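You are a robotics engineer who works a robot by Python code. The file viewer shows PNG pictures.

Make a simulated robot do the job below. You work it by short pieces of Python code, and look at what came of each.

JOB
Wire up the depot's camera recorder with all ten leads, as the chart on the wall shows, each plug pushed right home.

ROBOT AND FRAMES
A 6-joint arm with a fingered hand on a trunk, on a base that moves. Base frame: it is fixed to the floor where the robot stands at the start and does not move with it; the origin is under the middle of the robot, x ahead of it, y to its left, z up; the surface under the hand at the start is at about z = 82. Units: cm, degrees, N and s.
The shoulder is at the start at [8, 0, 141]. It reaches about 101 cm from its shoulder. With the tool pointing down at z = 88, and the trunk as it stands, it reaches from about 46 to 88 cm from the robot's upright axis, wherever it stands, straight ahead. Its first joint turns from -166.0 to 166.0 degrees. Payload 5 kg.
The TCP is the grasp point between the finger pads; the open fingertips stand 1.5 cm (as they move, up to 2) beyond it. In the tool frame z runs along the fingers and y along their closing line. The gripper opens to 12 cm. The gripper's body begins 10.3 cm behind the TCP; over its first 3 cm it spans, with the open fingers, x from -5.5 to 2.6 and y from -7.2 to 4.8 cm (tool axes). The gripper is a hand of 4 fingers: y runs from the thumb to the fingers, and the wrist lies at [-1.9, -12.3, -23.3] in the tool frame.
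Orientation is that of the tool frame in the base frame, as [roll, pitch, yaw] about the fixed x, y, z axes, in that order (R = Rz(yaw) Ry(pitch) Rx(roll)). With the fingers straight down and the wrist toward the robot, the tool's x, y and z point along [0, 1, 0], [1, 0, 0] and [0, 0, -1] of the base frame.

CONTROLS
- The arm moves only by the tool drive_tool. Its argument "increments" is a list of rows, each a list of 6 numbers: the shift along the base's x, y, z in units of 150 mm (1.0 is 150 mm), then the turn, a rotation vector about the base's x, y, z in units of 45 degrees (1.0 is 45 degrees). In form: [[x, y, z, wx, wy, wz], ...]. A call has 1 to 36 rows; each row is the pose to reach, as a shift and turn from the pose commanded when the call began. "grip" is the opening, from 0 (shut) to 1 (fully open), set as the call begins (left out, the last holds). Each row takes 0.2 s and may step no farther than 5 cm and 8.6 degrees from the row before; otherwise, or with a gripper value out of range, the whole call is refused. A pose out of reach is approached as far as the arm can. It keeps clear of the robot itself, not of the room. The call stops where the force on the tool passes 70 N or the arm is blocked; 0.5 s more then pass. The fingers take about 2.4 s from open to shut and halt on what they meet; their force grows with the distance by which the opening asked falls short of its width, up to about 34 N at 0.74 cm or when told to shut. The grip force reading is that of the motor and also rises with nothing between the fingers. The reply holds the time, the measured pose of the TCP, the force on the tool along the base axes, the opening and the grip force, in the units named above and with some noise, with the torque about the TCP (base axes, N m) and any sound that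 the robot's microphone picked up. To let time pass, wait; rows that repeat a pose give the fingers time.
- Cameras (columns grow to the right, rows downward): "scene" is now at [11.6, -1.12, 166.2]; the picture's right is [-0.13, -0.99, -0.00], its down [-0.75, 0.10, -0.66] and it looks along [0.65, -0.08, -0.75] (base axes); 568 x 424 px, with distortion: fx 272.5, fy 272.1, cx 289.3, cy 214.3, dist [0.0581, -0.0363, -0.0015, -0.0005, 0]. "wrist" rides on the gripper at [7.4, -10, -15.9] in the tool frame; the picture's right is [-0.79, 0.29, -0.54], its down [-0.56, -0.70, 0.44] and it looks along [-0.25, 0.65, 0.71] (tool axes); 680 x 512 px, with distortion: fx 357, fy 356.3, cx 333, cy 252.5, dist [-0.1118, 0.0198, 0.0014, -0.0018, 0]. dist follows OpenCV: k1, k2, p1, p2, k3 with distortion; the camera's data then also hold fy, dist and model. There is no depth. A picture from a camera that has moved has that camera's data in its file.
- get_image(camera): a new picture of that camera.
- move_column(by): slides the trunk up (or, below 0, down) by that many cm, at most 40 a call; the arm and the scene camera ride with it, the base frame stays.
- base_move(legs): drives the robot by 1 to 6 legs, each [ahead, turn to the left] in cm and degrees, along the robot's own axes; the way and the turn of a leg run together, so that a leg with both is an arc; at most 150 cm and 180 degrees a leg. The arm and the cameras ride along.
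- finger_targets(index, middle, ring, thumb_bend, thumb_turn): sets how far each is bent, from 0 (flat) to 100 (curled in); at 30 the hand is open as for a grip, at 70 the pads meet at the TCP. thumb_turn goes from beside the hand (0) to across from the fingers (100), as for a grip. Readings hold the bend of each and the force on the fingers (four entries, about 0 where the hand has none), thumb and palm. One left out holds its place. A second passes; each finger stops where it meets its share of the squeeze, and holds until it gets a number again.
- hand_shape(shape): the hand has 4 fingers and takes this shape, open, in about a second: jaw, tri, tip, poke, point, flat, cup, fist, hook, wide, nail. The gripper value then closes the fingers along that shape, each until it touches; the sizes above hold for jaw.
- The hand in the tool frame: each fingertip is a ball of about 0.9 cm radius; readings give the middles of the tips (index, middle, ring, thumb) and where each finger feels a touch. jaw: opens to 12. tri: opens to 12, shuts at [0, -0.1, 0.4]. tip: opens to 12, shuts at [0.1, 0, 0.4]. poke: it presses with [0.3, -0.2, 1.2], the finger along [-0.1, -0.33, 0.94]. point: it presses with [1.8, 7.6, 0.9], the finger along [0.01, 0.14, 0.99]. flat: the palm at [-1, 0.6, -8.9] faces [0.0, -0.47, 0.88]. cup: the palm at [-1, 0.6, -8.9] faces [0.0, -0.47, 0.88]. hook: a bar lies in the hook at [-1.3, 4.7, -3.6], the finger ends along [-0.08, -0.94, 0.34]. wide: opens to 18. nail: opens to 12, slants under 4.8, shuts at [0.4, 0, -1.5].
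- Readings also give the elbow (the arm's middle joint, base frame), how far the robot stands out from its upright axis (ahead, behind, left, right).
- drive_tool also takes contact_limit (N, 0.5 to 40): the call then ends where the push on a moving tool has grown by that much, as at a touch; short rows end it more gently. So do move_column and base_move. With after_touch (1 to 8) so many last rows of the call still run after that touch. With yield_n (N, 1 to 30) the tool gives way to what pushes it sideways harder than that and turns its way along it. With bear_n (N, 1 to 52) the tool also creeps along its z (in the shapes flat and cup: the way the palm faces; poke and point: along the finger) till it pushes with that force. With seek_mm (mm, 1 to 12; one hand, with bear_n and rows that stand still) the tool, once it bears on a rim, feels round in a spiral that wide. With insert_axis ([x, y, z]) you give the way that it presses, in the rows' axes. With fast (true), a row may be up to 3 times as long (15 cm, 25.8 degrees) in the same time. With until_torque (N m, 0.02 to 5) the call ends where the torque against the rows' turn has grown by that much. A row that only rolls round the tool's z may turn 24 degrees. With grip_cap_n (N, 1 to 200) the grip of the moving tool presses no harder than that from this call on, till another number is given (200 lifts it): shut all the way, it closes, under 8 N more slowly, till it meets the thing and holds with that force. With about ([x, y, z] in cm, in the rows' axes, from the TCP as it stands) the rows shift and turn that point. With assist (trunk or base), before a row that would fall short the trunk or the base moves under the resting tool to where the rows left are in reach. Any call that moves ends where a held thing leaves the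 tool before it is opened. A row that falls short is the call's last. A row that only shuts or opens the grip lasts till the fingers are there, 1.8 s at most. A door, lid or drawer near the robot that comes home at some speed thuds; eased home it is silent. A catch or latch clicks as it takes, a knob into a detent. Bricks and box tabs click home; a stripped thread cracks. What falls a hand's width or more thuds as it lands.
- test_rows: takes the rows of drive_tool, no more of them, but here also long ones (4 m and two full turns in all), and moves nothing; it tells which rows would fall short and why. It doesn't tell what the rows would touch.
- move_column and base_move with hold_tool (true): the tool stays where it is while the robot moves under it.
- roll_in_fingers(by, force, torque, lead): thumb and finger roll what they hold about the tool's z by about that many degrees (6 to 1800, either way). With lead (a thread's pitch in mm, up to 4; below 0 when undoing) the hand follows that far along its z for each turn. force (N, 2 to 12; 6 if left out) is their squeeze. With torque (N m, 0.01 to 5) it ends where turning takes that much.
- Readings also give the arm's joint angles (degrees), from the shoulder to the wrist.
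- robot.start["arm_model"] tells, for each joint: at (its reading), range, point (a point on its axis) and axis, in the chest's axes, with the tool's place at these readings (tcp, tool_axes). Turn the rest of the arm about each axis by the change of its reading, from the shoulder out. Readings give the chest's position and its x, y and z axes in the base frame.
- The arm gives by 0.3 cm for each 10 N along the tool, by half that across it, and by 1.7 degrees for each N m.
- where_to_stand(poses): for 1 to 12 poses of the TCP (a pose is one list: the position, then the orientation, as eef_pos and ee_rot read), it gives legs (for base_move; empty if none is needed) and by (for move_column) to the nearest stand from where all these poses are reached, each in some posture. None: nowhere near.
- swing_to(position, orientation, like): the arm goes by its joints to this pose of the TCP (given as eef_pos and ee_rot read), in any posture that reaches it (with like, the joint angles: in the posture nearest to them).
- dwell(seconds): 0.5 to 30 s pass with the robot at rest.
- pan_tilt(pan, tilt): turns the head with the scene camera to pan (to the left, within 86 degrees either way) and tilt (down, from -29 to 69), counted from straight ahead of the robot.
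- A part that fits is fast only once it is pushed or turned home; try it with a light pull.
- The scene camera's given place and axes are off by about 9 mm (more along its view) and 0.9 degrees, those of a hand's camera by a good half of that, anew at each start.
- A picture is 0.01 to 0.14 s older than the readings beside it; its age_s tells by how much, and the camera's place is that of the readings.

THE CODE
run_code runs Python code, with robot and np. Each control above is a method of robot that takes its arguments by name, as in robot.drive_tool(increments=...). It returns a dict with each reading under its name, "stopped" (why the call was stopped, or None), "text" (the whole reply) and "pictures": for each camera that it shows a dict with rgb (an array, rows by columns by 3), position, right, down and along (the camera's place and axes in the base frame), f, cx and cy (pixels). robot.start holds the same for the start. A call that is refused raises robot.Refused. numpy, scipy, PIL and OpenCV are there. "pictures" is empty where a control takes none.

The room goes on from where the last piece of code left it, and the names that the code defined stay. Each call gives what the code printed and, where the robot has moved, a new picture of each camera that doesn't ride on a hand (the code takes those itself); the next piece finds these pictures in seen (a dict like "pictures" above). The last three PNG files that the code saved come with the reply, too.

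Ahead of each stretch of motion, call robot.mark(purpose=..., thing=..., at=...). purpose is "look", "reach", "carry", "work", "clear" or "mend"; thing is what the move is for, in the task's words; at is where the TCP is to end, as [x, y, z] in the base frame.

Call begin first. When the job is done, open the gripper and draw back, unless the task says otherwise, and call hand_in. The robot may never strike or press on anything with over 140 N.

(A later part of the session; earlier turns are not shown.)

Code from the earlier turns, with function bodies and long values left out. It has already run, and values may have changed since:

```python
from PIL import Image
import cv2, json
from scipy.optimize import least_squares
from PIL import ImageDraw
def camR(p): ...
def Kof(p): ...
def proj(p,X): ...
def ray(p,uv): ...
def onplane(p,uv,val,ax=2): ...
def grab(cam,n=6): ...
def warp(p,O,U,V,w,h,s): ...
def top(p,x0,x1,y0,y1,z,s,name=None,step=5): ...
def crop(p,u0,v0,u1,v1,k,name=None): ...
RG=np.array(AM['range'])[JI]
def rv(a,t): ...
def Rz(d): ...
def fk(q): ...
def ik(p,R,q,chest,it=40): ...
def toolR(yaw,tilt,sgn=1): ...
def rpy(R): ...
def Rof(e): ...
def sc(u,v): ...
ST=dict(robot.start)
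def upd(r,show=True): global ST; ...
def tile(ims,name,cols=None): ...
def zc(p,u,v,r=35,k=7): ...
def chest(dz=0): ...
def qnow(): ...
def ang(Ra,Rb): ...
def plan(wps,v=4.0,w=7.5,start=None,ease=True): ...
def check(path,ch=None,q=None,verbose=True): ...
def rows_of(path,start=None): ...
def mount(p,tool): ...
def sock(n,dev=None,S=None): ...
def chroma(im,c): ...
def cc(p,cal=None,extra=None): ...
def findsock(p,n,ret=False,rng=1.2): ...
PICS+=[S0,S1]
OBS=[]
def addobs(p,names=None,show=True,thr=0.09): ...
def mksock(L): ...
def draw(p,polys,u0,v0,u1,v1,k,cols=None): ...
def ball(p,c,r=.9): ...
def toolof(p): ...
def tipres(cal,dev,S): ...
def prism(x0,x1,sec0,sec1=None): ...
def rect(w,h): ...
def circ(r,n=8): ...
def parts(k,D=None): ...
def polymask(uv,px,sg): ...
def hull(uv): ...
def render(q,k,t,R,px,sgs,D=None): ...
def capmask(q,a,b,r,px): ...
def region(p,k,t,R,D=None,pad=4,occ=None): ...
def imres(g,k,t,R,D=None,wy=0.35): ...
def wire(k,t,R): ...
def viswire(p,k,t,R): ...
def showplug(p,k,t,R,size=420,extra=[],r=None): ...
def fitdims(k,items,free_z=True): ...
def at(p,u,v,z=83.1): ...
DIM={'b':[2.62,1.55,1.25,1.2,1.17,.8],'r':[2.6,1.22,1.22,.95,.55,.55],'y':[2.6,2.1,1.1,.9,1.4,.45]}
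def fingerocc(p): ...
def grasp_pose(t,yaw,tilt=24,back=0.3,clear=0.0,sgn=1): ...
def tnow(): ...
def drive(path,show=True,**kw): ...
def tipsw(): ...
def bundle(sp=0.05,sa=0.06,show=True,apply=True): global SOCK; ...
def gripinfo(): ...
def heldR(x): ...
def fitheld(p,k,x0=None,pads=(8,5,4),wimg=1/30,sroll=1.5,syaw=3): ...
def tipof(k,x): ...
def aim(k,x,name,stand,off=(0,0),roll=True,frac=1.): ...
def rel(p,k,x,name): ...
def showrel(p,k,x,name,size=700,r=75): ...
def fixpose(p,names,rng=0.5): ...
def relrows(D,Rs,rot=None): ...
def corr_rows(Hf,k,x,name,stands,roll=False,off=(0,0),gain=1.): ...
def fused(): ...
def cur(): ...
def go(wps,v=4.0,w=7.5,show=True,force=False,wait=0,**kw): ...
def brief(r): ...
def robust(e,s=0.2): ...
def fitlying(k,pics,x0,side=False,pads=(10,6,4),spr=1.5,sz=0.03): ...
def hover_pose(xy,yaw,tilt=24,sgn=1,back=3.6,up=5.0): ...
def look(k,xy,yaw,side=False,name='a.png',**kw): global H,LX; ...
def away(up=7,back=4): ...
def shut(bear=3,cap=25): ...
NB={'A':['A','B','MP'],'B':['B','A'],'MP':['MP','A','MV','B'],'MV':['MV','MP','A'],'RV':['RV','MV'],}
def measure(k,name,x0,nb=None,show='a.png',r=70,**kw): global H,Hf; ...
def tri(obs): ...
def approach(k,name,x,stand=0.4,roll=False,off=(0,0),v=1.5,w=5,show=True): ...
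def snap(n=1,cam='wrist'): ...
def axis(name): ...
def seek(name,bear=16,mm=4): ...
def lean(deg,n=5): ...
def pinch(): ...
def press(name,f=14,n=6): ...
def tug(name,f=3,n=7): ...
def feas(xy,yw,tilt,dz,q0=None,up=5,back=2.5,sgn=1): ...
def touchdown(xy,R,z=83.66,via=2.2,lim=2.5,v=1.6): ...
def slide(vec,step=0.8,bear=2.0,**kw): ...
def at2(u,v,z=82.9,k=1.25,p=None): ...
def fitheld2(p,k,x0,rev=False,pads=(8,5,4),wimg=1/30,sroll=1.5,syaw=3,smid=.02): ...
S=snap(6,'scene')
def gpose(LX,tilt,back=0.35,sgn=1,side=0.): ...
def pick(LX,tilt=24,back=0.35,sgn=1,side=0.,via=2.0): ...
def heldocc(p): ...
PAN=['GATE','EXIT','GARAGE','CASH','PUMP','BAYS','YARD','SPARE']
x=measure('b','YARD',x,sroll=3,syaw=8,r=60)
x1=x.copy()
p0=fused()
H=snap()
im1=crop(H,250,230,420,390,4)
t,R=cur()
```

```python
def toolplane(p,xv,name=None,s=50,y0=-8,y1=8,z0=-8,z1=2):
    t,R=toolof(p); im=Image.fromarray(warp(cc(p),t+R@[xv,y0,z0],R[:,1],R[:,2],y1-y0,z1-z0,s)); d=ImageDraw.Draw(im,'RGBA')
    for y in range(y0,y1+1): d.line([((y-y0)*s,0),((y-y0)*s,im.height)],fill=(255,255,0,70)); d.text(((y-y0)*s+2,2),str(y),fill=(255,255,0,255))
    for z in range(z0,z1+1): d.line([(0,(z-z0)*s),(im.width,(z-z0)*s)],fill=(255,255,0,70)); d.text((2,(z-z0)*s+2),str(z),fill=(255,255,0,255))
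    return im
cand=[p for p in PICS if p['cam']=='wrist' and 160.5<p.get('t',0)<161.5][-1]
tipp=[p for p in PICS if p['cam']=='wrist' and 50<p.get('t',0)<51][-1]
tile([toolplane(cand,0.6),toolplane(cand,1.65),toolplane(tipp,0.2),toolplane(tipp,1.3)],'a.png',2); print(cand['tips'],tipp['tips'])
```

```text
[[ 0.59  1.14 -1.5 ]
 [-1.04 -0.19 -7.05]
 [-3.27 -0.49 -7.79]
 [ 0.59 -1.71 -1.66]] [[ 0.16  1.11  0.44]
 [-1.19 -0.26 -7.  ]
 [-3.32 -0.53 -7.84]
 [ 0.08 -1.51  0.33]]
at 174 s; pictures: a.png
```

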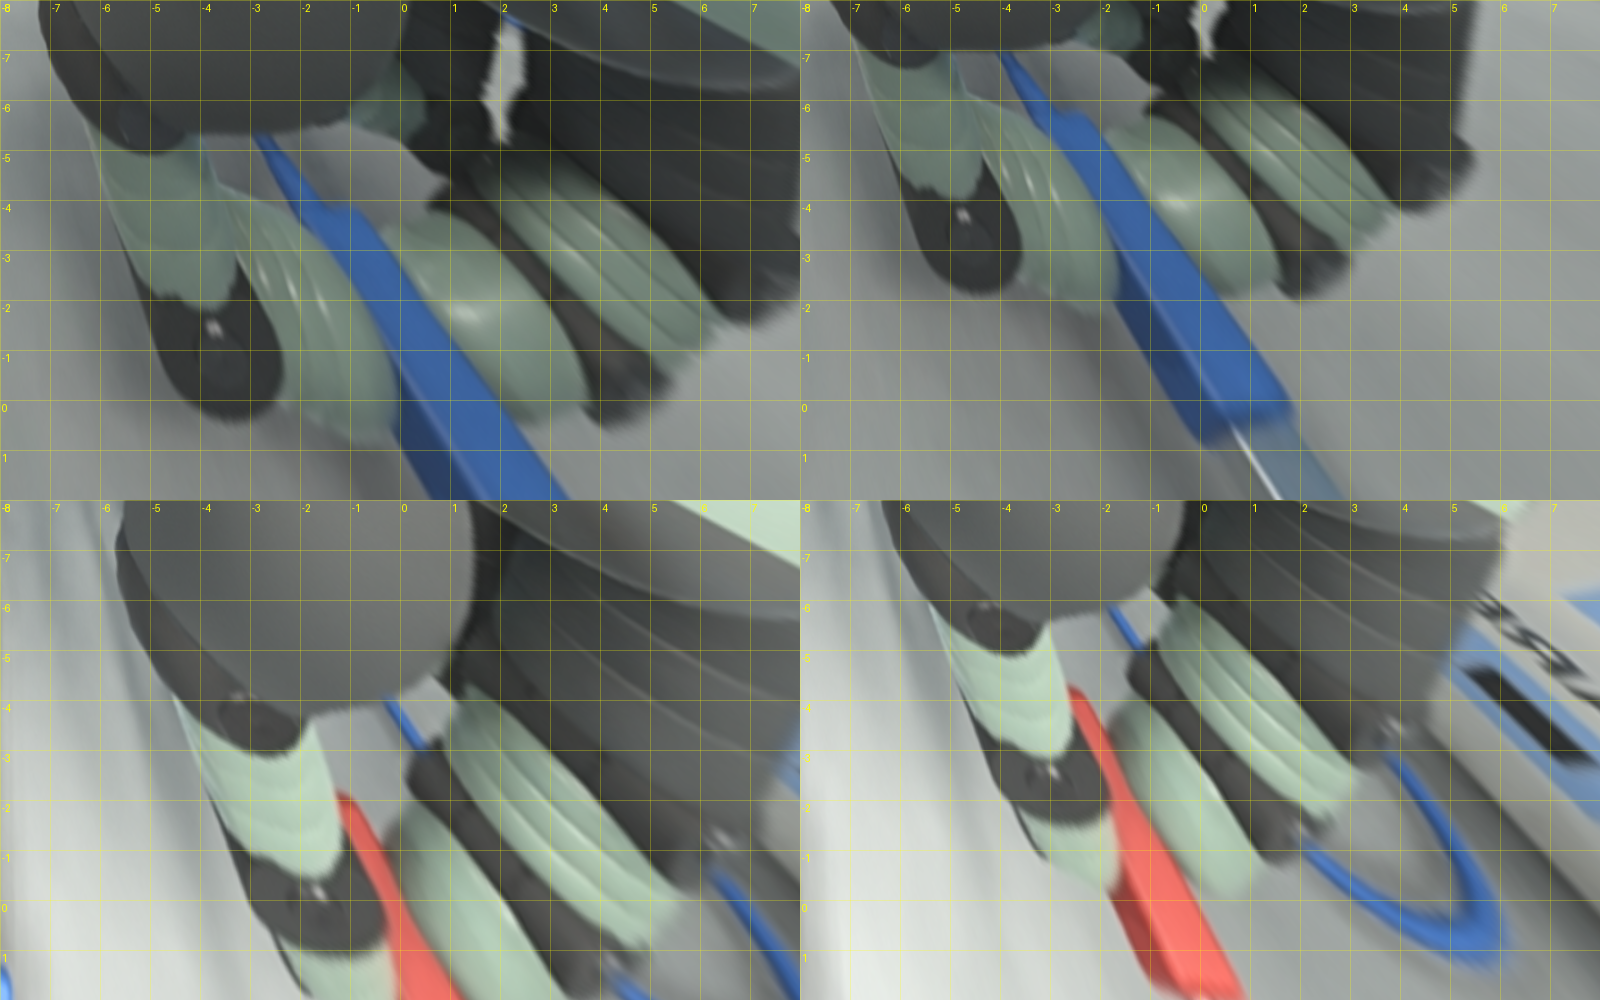

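```python
def feas(xy,yw,tilt,trunk,up=4,back=2.5,sgn=1,q0=None,ch=None):
    gp,gR=gpose(np.array([xy[0],xy[1],yw]),tilt,sgn=sgn); hp=gp-back*Rz(yw)[:,0]+[0,0,up]
    ch=chest() if ch is None else np.array(ch,float); ch[2]=trunk
    q=qnow() if q0 is None else q0
    if q0 is None:
        for p,R in plan([(hp,gR)],8,15): q=ik(p,R,q,ch)[0]
    q1,e1,el1,_=ik(hp,gR,q,ch,100); q2,e2,el2,_=ik(gp,gR,q1,ch,100)
    print('yaw',yw,'tilt',tilt,'trunk',trunk,'%.1f %.1f'%(e1,e2),q1.round(0),q2.round(0),'elbow',el2.round(0))
for yw in (-65,-72,-78):
    for tr in (141,144,146): feas([81.9,-25],yw,13,tr)
robot.mark(purpose='clear',thing='blue lead 1, plug in YARD',at=[91,23,88])
t,R=cur()
go([(t+[-.6,0,2.2],R),(t+[-4.5,-1,3.2],toolR(3,20))],wait=2,grip=0.22,v=2.5)
H=snap(); im1=crop(H,0,0,680,512,1.3)
robot.mark(purpose='reach',thing='blue lead 1, second plug',at=[82,-25,82])
upd(robot.move_column(by=15))
H=snap(); addobs(H); tile([im1,crop(H,0,0,680,512,1.3)],'a.png')
S=snap(6,'scene'); top(cc(S),48,102,-62,42,82.5,13,'b.png')
```

```text
yaw -65 tilt 13 trunk 141 116.2 108.4 [ -14.  124.    2. -113. -105.  172.] [ -10.  124.    2.  -93. -115.  172.] elbow [ 60.   6. 167.]
yaw -65 tilt 13 trunk 144 128.0 127.5 [ -12.  124.    2. -116.  -70.  172.] [ -10.  124.    2. -119.  -94.  172.] elbow [ 60.   5. 170.]
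yaw -65 tilt 13 trunk 146 119.5 130.0 [-10. 124.   2. -69. -53. 172.] [ -7. 124.   2. -96. -52. 172.] elbow [ 60.   4. 172.]
yaw -72 tilt 13 trunk 141 123.4 116.3 [ -13.  124.    2. -118.  -83.  172.] [ -11.  124.    2. -108. -111.  172.] elbow [ 60.   6. 167.]
yaw -72 tilt 13 trunk 144 127.7 124.3 [ -13.  124.    2. -116.  -71.  172.] [ -11.  124.    2. -115. -102.  172.] elbow [ 60.   6. 170.]
yaw -72 tilt 13 trunk 146 0.0 1.5 [  10.   42.   38.  -28. -107.  154.] [ 12.  56.   2. -27. -86. 163.] elbow [ 60.  -7. 121.]
yaw -78 tilt 13 trunk 141 120.8 107.8 [ -14.  124.    2. -115.  -91.  172.] [ -11.  124.    2.  -92. -115.  172.] elbow [ 60.   6. 167.]
yaw -78 tilt 13 trunk 144 123.6 130.9 [-10. 124.   2. -87. -51. 172.] [ -10.  124.    2. -116.  -74.  172.] elbow [ 60.   5. 170.]
yaw -78 tilt 13 trunk 146 112.4 101.4 [ -14.  124.    2.  -99. -115.  172.] [  -9.  124.    2.  -63. -109.  172.] elbow [ 60.   5. 172.]
check: n 6 err 0.01 elbow zmin 99.5 jump 12 qmin [ -34.   41.   39.  -45. -110.  111.] qmax [ -34.   53.   71.  -44. -101.  126.] end [ -34.   41.   71.  -44. -110.  111.]
t 176.2 pos [91.28, 22.97, 87.16] rot [179.5, -20.1, 3.4] F [1.1, -0.1, -0.3] w 2.76 gf 0.1
t 178.6 pos [91.32, 23.07, 102.12] rot [179.5, -20.0, 3.5] F [0.3, 0.5, -0.5] w 2.76 gf 0.1
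moving? same 1
wrist EXIT(0.01 -0.31|2.69 2.15|0.06) CASH(-0.05 -0.33|2.66 2.06|0.08) BAYS(0.02 -0.35|2.71 2.01|0.05) SPARE(-0.01 -0.36|2.66 2.04|0.08)
at 179 s; pictures: scene, a.png, b.png
```

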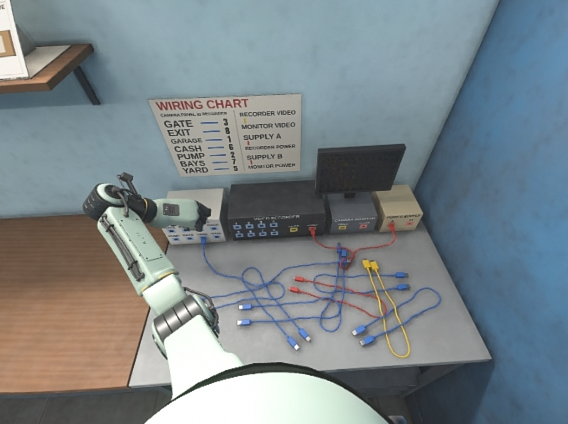

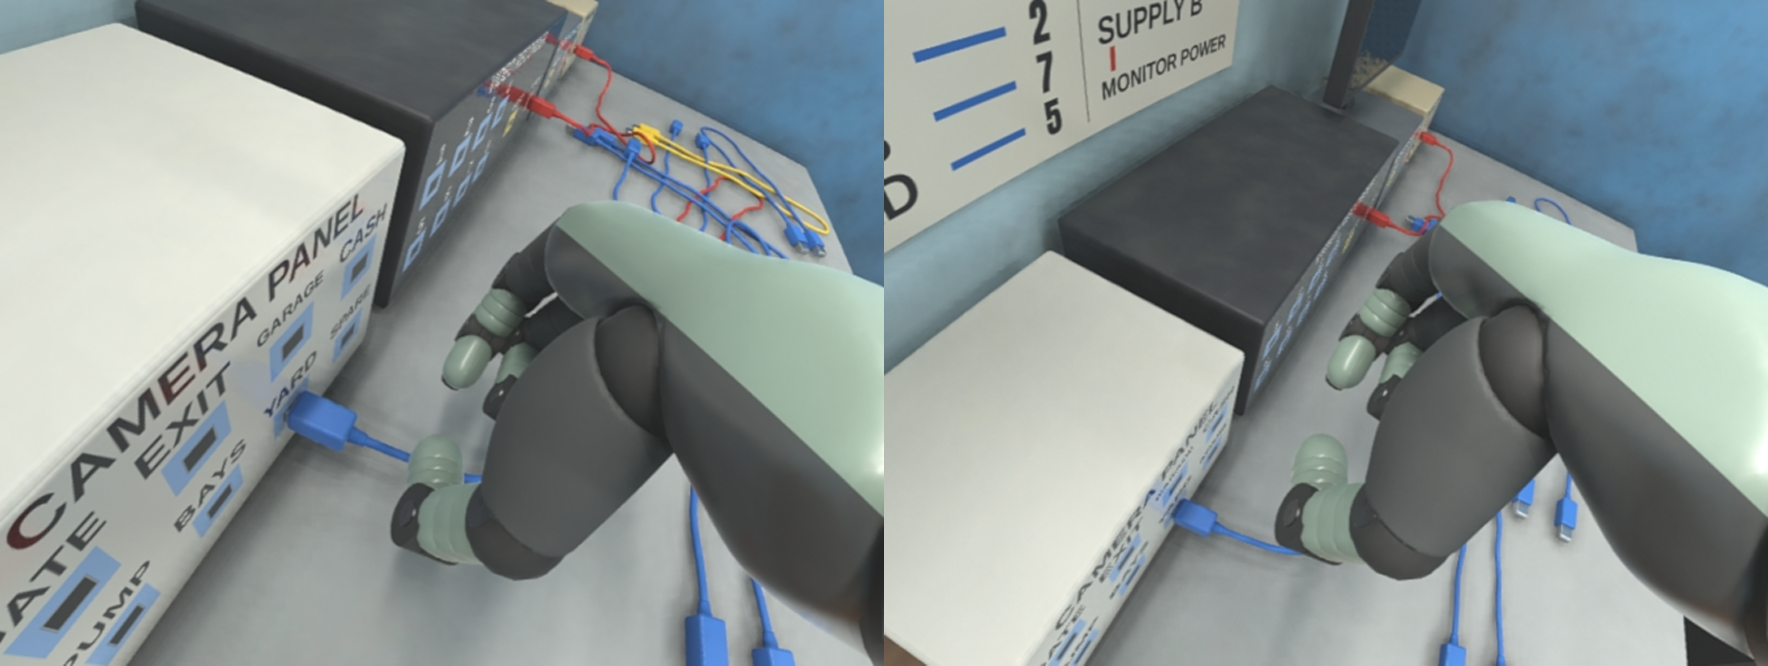

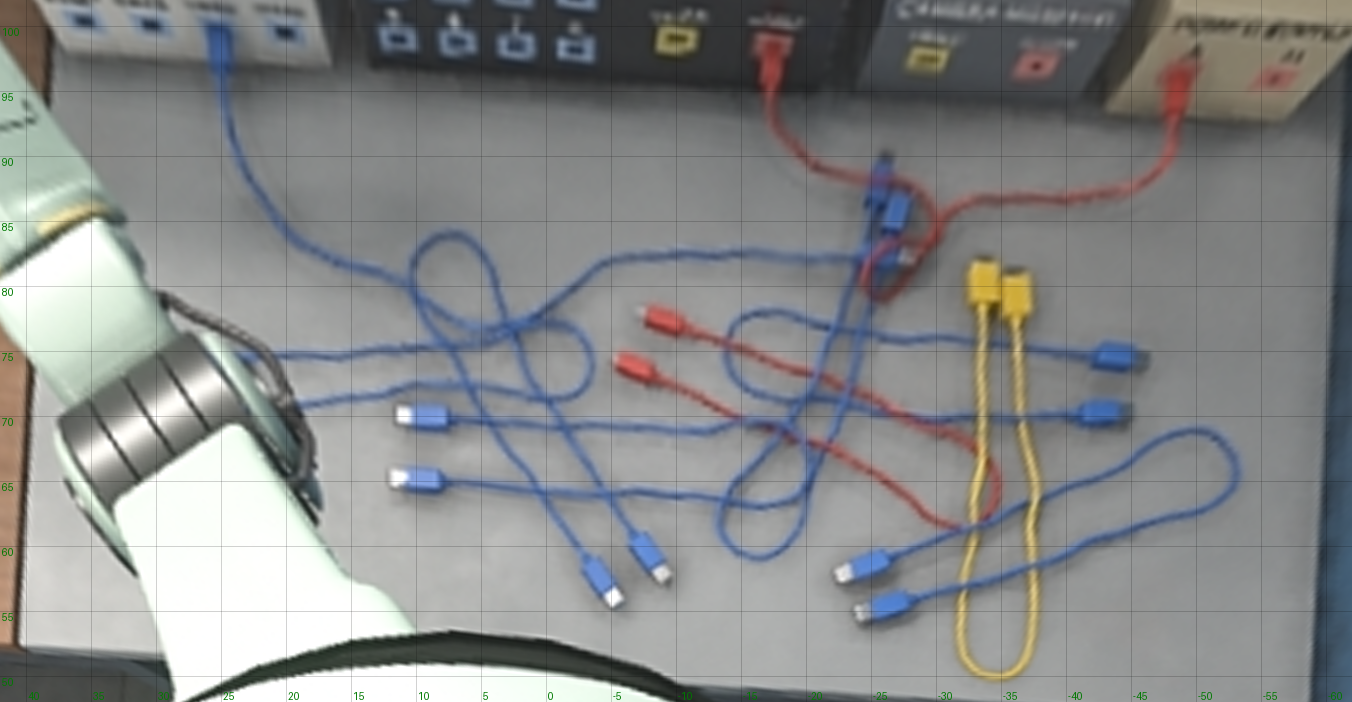

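```python
OBS[:]=[o for o in OBS if o[0] is not H]
RG[2,0]=16
for yw in (-65,-72,-78):
    for tl in (12,15): feas([81.9,-25],yw,tl,chest()[2],q0=[9,38,50,-33,-110,150],up=3.5)
print(chest())
```

```text
yaw -65 tilt 12 trunk 142.86 0.0 0.0 [  10.   36.   53.  -32. -112.  143.] [  12.   42.   36.  -30. -102.  147.] elbow [ 58.  -6. 115.]
yaw -65 tilt 15 trunk 142.86 0.0 0.0 [   9.   35.   54.  -33. -111.  144.] [  11.   40.   38.  -32. -101.  149.] elbow [ 58.  -6. 114.]
yaw -72 tilt 12 trunk 142.86 0.0 0.0 [  11.   40.   45.  -28. -112.  150.] [ 13.  49.  22. -27. -99. 156.] elbow [ 61.  -7. 119.]
yaw -72 tilt 15 trunk 142.86 0.0 0.0 [  10.   39.   47.  -30. -112.  152.] [ 12.  46.  26. -29. -99. 157.] elbow [ 61.  -7. 118.]
yaw -78 tilt 12 trunk 142.86 0.0 2.0 [  11.   44.   38.  -25. -111.  157.] [ 14.  59.  16. -24. -89. 165.] elbow [ 63.  -8. 122.]
yaw -78 tilt 15 trunk 142.86 0.0 7.8 [  11.   43.   39.  -27. -111.  159.] [ 13.  56.  16. -26. -93. 166.] elbow [ 64.  -8. 123.]
[ 21.19    0.03  142.86   -0.218]
at 179 s; pictures: none, as the robot has not moved
```

```python
def hov(LX,tilt=12,back=3.5,up=3.8,sgn=1):
    gp,gR=gpose(np.array(LX[:3],float),tilt,sgn=sgn); return gp-back*Rz(LX[2])[:,0]+[0,0,up],gR
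hp,hR=hov([81.9,-25,-70],13,3.2,4.2)
go([([85,0,96],toolR(-8,16)),([82,-16,89.5],toolR(-42,14)),(hp,hR)],grip=0.21,w=8)
look('b',[81.9,-25.1],-94,sz=.3,spr=8,pads=(6,4)); top(cc(fixpose(H,[])),74,94,-34,-14,83.3,40,'b.png',2)
```

```text
check: n 16 err 0.00 elbow zmin 106.6 jump 7 qmin [ -33.   22.   51.  -45. -115.  100.] qmax [  10.   39.   94.  -30. -111.  148.] end [  10.   37.   51.  -30. -114.  148.]
t 182.1 pos [80.72, -21.76, 86.05] rot [-179.9, -13.1, -70.3] F [-0.6, 0.2, -0.3] w 2.58 gf 0.1
fix [] [0. 0. 0. 0. 0. 0.] cam-eef [-0.179 -0.13  -0.121]
lying [ 82.236 -25.184 -91.59    0.449  -2.804  16.182] rms 5.6
fix [] [0. 0. 0. 0. 0. 0.] cam-eef [-0.179 -0.13  -0.121]
at 182 s; pictures: scene, a.png, b.png
```

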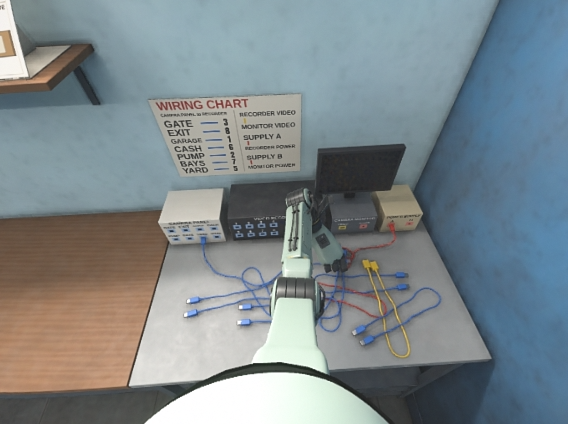

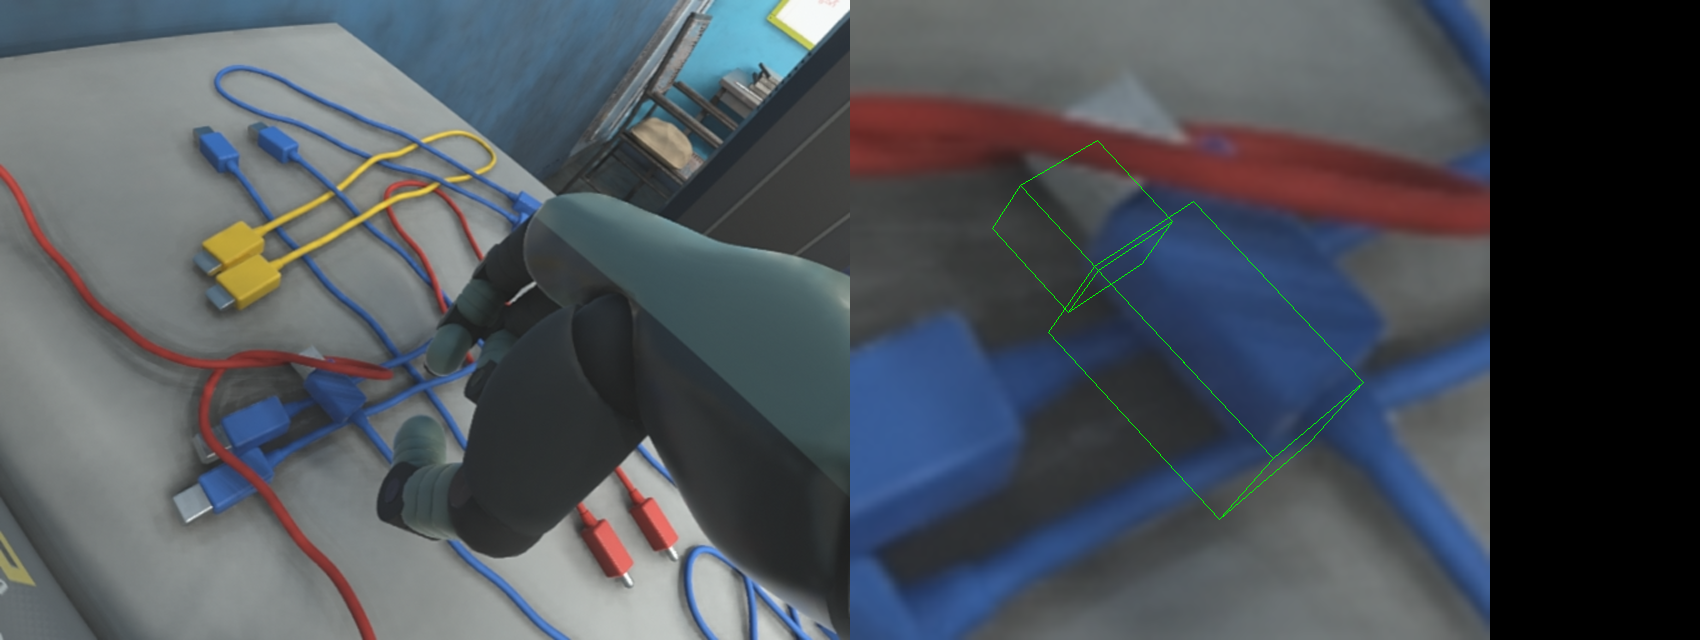

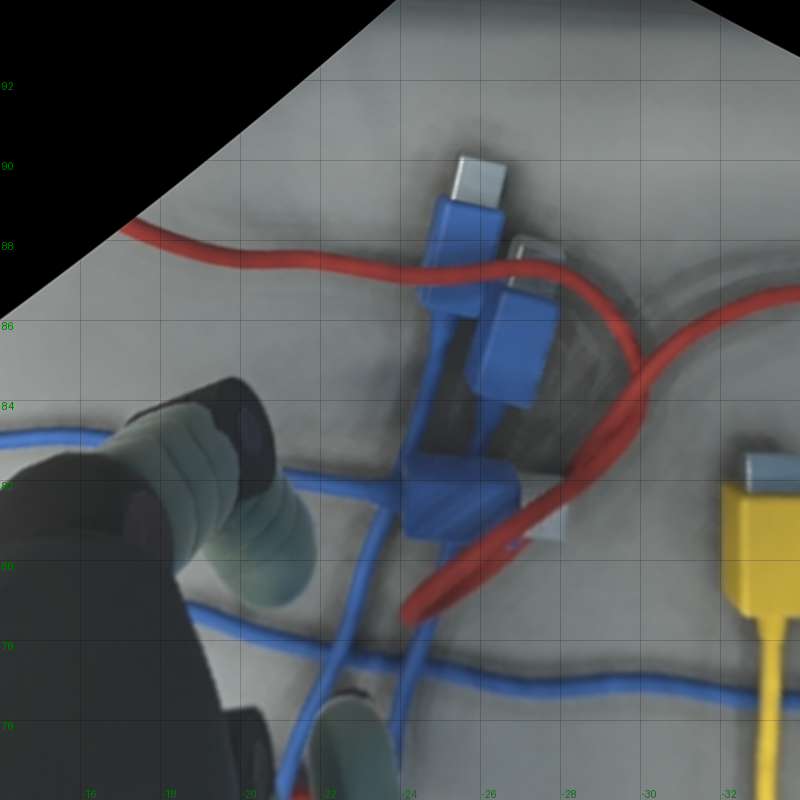

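```python
def fitfree(k,pics,t0,e0,pads=(7,5,4),st=(.3,.3,.3),sr=(20,10,8),maskcol=None):
    def pose(x): return x[:3],Rof(x[3:6])
    x=np.r_[t0,e0].astype(float); xp=x.copy()
    def occf(p):
        ho=heldocc(p) if p['cam']=='wrist' else (lambda q,px:np.zeros(len(px),bool))
        if maskcol is None: return ho
        m=cv2.dilate((chroma(p['rgb'],maskcol)>25).astype(np.uint8),np.ones((5,5),np.uint8))>0
        return lambda q,px: ho(q,px)|m[px[:,1].astype(int),px[:,0].astype(int)]
    for pad in pads:
        G=[g for g in (region(p,k,*pose(x),pad=pad,occ=occf(p)) for p in pics) if g is not None and len(g['px'])>30]
        def im(x): return np.concatenate([imres(g,k,*pose(x)).ravel() for g in G])
        x=least_squares(lambda x:np.r_[robust(im(x)/30),(x-xp)/np.r_[st,sr]],x,x_scale=[.1,.1,.1,2,2,2],max_nfev=14).x
    return x,pose(x),np.sqrt(np.mean(im(x)**2))
Hf=fixpose(H,[]); ims=[]
for ro in (-25,0,90):
    xx,(t,R),c_=fitfree('b',[Hf],[81.9,-25.2,83.25],[ro,3,-92],maskcol='r'); print(xx,c_); ims.append(showplug(Hf,'b',t,R,480))
tile(ims,'a.png')
```

```text
fix [] [0. 0. 0. 0. 0. 0.] cam-eef [-0.179 -0.13  -0.121]
[ 81.537 -25.441  83.455 -39.178  -0.655 -93.826] 2.9538977032028413
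[ 81.633 -25.43   83.535  -1.674  -2.477 -94.543] 2.609869355075
[ 81.72  -25.393  83.598  86.231  -0.607 -92.574] 2.6347263563092214
at 182 s; pictures: a.png
```

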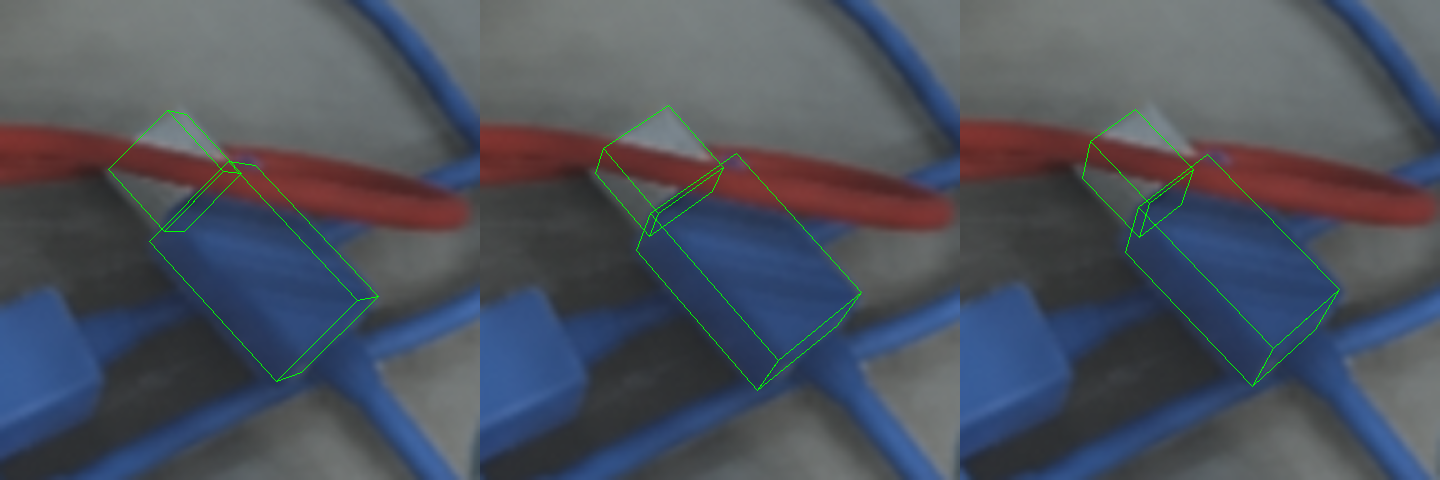

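```python
gp,gR=gpose(np.array([81.7,-25.3,-73.]),13,back=0.0); gp=gp+[0.05,0.5,0.42]; print(gp)
r=go([(gp+[.3,3.2,1.6],gR),(gp+[.2,2.0,.4],gR),(gp,gR)],v=1.0,grip=0.24,contact_limit=3)
print(cur()[0]-gp)
H=snap(); im1=crop(H,230,230,430,410,4)
if np.linalg.norm(cur()[0]-gp)<.45:
    upd(robot.drive_tool(increments=[[0]*6]*4,grip=0,grip_cap_n=25)); print(ST['fingertips'])
H=snap(); tile([im1,crop(H,230,230,430,410,4)],'a.png')
```

```text
[ 81.783 -24.773  81.996]
check: n 8 err 0.01 elbow zmin 113.2 jump 6 qmin [  10.   38.   24.  -30. -114.  149.] qmax [  13.   48.   49.  -27. -100.  157.] end [  13.   48.   24.  -28. -100.  157.]
t 185.2 pos [81.94, -24.61, 81.89] rot [-179.8, -13.0, -72.7] F [-0.9, 0.0, 0.3] w 2.83 gf 0.1
[ 0.124  0.118 -0.113]
t 186.5 pos [81.94, -24.58, 81.87] rot [-179.8, -13.0, -72.7] F [-0.6, 1.3, -0.2] w 0.85 gf 25.1 | mean force [-0.24, 0.17, 0.22] | touch [[1.11, 0.62, -1.72], None, None, [0.38, -0.84, -1.91]]
[[1.21, 0.79, -1.68], [-1.1, -0.42, -6.05], [-3.31, -0.81, -7.05], [0.1, -1.29, -1.88]]
moving? same 0
at 187 s; pictures: scene, a.png
```

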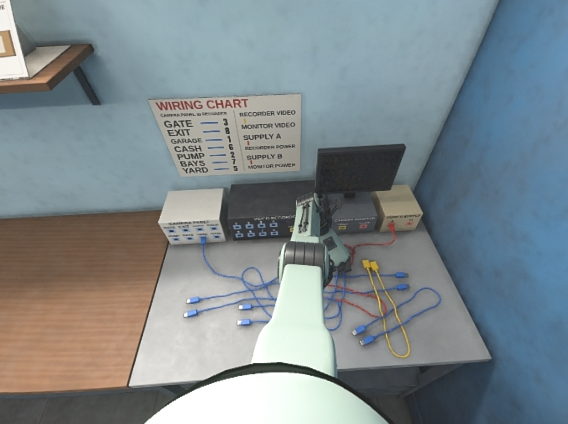

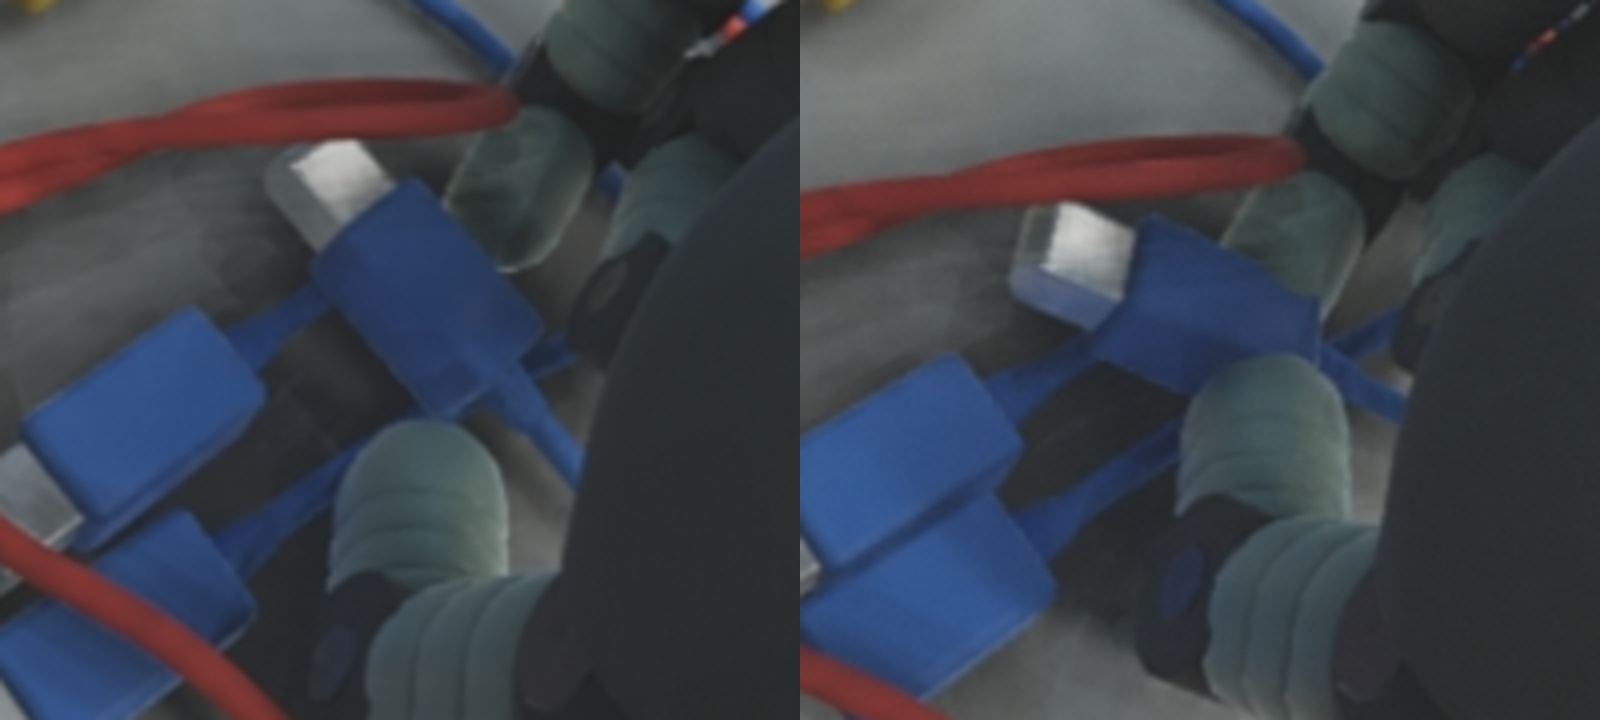

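```python
robot.mark(purpose='carry',thing='blue lead 1, second plug to recorder 5',at=[93,11,84.2])
t,R=cur(); c,Rs=sock('5'); Rb=toolR(-3.3,13)
pre=c-8.5*Rs[:,0]+[0,0,.8]-Rb@[.37,0,-1.53]
go([(t+[0,1.2,1.6],R),([83,-17,87],toolR(-55,13)),([86,0,91.5],toolR(-12,13)),(pre+[0,0,8],Rb)],v=3,w=7)
upd(robot.move_column(by=-8)); print(ST['fingertips'])
REC=[str(i) for i in range(1,9)]
for n in REC: NB[n]=[n]+[m for m in REC if m!=n]+['RV']
for n in PAN: NB[n]=[n]+[m for m in PAN if m!=n]
x=measure('b','5',[1.2,-.1,-1.5,-10,3,0],sroll=8,syaw=12)
```

```text
check: n 15 err 0.00 elbow zmin 107.6 jump 13 qmin [ -25.   25.   32.  -41. -114.  108.] qmax [  12.   45.   82.  -28. -104.  155.] end [ -25.   31.   74.  -41. -109.  110.]
t 190.4 pos [88.18, 11.54, 92.81] rot [179.7, -12.9, -3.4] F [-0.1, 0.0, -1.0] w 0.42 gf 24.8 | touch [[0.55, 0.68, -1.45], None, None, [0.08, -0.83, -1.73]]
t 191.9 pos [88.08, 11.4, 84.84] rot [179.8, -12.9, -3.3] F [0.2, 0.6, 0.8] w 0.42 gf 24.7 | touch [[0.48, 0.7, -1.51], None, None, [-0.01, -0.9, -1.64]]
[[0.49, 0.9, -1.43], [-1.1, -0.27, -6.91], [-3.28, -0.55, -7.85], [0.01, -1.34, -1.83]]
moving? same 2
fix ['5', '1', '2', '3', '4', '6', '7', '8'] [ 0.014  0.037  0.029 -0.039 -0.006 -0.005] cam-eef [0.116 0.126 0.093]
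held [ 1.082 -0.099 -1.174 -8.208  6.983  5.131] dims [2.62 1.54 1.24 1.2 ] rms 2.3 | tip rel [-5.34   0.468  1.036] ang [ 4.378 -5.294  6.88 ]
at 192 s; pictures: scene, a.png
```

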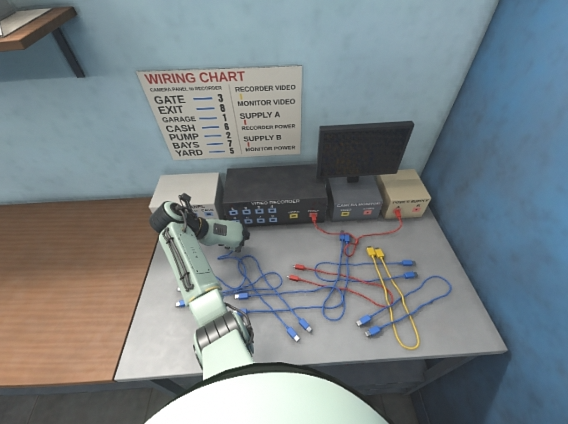

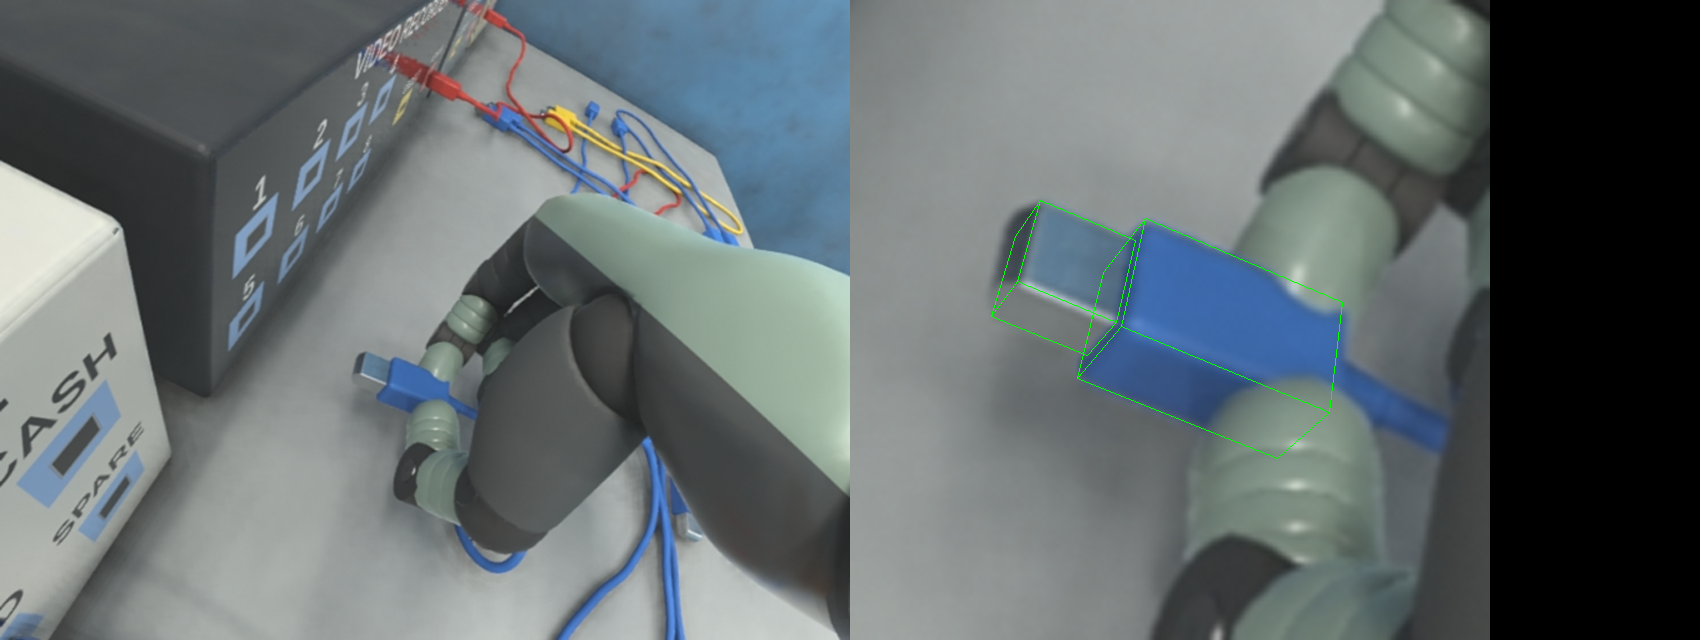

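```python
DIM['b']=[2.63,1.54,1.24,1.22,1.17,.8]
def reach_ok(k,x,name,roll=True):
    gp,gR=aim(k,x,name,-2.0,roll=roll); q,e,_,_=ik(gp,gR,qnow(),chest(),100); print('deep reach',q.round(0),'%.2f'%e); return e<.1
assert reach_ok('b',x,'5')
approach('b','5',x,1.0,roll=True)
x=measure('b','5',x,sroll=6,syaw=12,r=60)
```

```text
deep reach [-22.  56.  24. -39. -98. 125.] 0.00
t 193.2 pos [92.41, 11.12, 84.12] rot [174.9, -8.1, -9.4] F [-0.2, -0.4, -0.6] w 0.42 gf 25.1 | touch [[0.47, 0.79, -1.53], None, None, [0.14, -0.9, -1.66]]
moving? same 2
fix [] [0. 0. 0. 0. 0. 0.] cam-eef [-0.037 -0.129  0.024]
held [  1.254  -0.055  -1.375 -36.498  -0.665   0.245] dims [2.63 1.54 1.24 1.22] rms 1.5 | tip rel [-1.098 -0.466 -1.037] ang [ -5.85   28.21  -10.317]
at 193 s; pictures: scene, a.png
```

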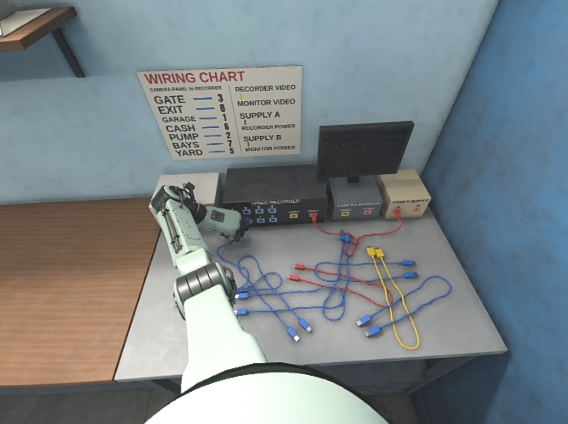

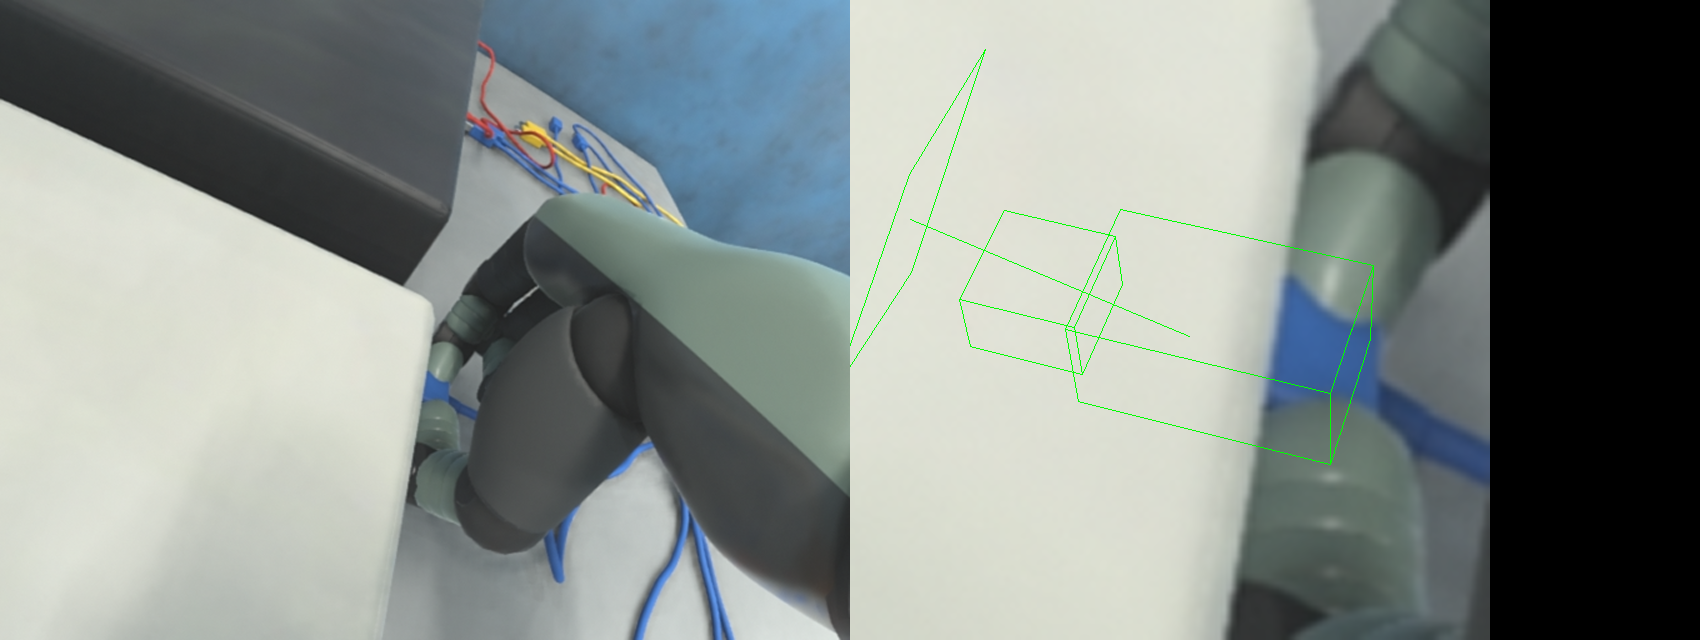

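```python
x=np.r_[1.082,-0.099,-1.174,-8.208,6.983,5.131,DIM['b']]
def relnow(k,x,name):
    tt,Rt=cur(); c,Rs=sock(name); return Rs.T@(tt+Rt@tipof(k,x)-c)
def easein(k,x,name,depth=0.9,gain=0.7,lim=5):
    d=relnow(k,x,name); Rs=sock(name)[1]; print('start',d); dy,dz=-gain*d[1],-gain*d[2]
    ss=[s for s in (-1.6,-1.0,-.6) if s>d[0]+.2]+list(np.arange(-.3,depth+.01,.15))
    r=upd(robot.drive_tool(increments=relrows([[s-d[0],dy,dz] for s in ss],Rs),contact_limit=lim)); d=relnow(k,x,name); print('now',d,ST['ft_torque']); return d
robot.mark(purpose='work',thing='blue lead 1, plug into recorder 5',at=[94.8,11,84.1])
d=easein('b',x,'5')
```

```text
start [-0.899 -0.018 -0.069]
t 194.9 pos [93.24, 10.95, 84.05] rot [174.9, -8.1, -9.4] F [-1.3, -0.5, -0.8] w 0.38 gf 25.2 | touch [[0.59, 0.67, -1.49], None, None, [0.14, -0.89, -1.79]] | STOP stopped in row 6: the force on the tool changed by as much as was asked; the commanded pos
now [-0.047 -0.122 -0.14 ] [-0.03, -0.02, 0.0]
at 195 s; pictures: scene
```

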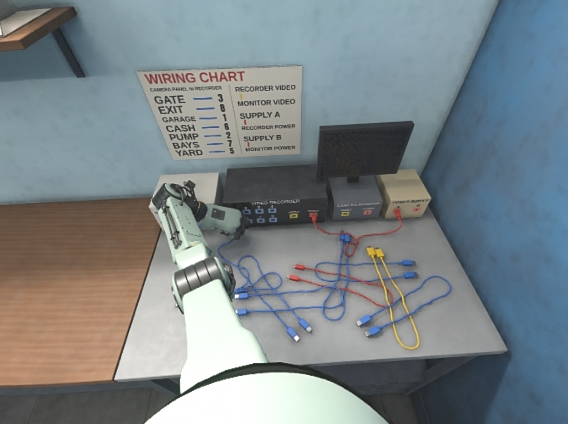

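```python
def seek(name,bear=22,mm=4,k=None,x=None):
    kw={}
    if x is not None: kw['about']=[float(v) for v in cur()[1]@tipof(k,x)]
    return upd(robot.drive_tool(increments=[[0]*6]*4,bear_n=bear,seek_mm=mm,insert_axis=axis(name),**kw))
try: r=seek('5',22,4,'b',x)
except robot.Refused as e: print('refused',e); r=seek('5',22,4)
print(relnow('b',x,'5'),ST['fingertips'],ST['ft_torque'],ST['finger forces'])
H=snap(); crop(H,0,0,680,512,1.4,'a.png')
```

```text
t 206.5 pos [94.66, 10.79, 83.79] rot [173.8, -8.1, -9.7] F [-12.6, 0.4, 3.8] w 0.4 gf 25.1 | mean force [-5.98, -0.19, -0.27] | touch [[0.56, 0.76, -1.48], None, None, [0.01, -0.74, -1.78]] | heard snap | the tool went since the first touch [1.41, -0.05, -0.4] | STOP stopped in row 4: it sank and bears again, or is held from two sides; the commanded pose i
[ 1.411 -0.161 -0.469] [[0.48, 0.97, -1.37], [-1.1, -0.27, -6.91], [-3.28, -0.55, -7.85], [-0.13, -1.2, -1.78]] [-0.01, -0.22, -0.06] [25.5, 0.0, 0.1, 0.0, 25.5, 0.0]
moving? same 2
at 207 s; pictures: scene, a.png
```

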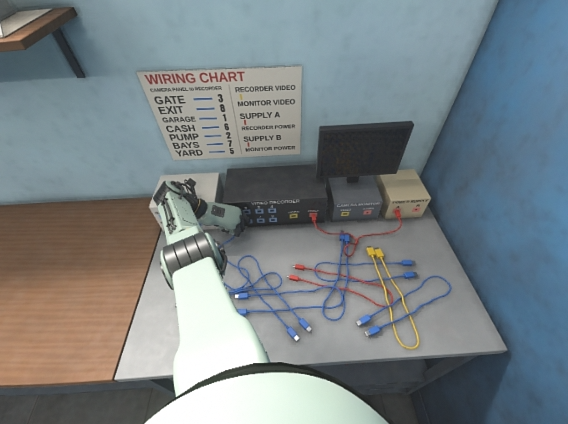

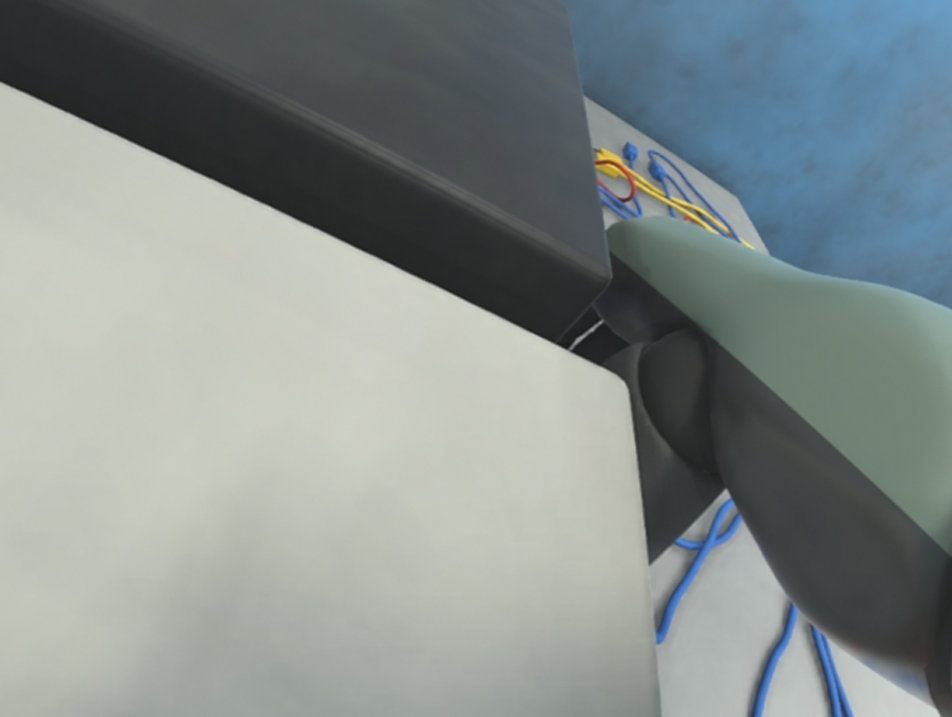

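```python
def tugtest(name):
    p0=fused(); n=int(np.clip(7+abs(ST['wrist_force'][0])/5,7,12)); tug(name,3,n); d=(fused()-p0)@sock(name)[1][:,0]; F=np.array(ST['wrist_force'])@sock(name)[1][:,0]
    print('tug: moved %.2f force %.1f'%(d,F)); return F>1.2 and d>-.75
assert tugtest('5')
robot.mark(purpose='clear',thing='blue lead 1, plug in recorder 5',at=[80,12,94])
t,R=cur()
go([(t+[-.7,0,2.2],R),(t+[-5,0,4.5],toolR(0,14)),([80,12,93],toolR(35,14))],wait=2,grip=0.22,v=3)
H=snap(); addobs(H); crop(H,0,0,680,512,2,'a.png')
S=snap(6,'scene'); top(cc(S),48,102,-62,42,82.5,13,'b.png')
```

```text
t 208.5 pos [94.31, 10.92, 83.66] rot [173.9, -7.9, -9.4] F [2.0, -0.3, 1.1] w 0.36 gf 24.7 | mean force [3.17, -0.43, 1.35] | touch [[0.51, 0.73, -1.47], None, None, [0.1, -0.76, -1.73]]
tug: moved -0.33 force 2.0
check: n 11 err 0.01 elbow zmin 96.2 jump 21 qmin [ -25.   13.   28.  -42. -109.   67.] qmax [ -23.   54.  117.  -36. -100.  125.] end [ -25.   13.  117.  -36. -106.   67.]
t 212.9 pos [79.74, 12.05, 93.05] rot [179.9, -13.7, 35.1] F [0.8, -1.1, -0.7] w 2.72 gf 0.1
moving? same 2
wrist CASH(0.03 0.09|2.71 2.22|0.03) SPARE(0.04 0.12|2.71 2.21|0.04) 1(0.05 0.10|2.74 2.26|0.06) 2(0.06 0.09|2.75 2.28|0.04) 3(0.07 0.09|2.75 2.29|0.05) 4(0.07 0.11|2.77 2.28|0.03) 6(0.07 0.14|2.73 2.25|0.04) 7(0.07 0.14|2.74 2.25|0.04) 8(0.09 0.14|2.77 2.25|0.04) RV(0.10 0.12|2.79 2.28|0.06) MV(0.18 0.15|2.62 2.14|0.06) MP(0.23 0.12|2.72 2.18|0.05)
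at 213 s; pictures: scene, a.png, b.png
```

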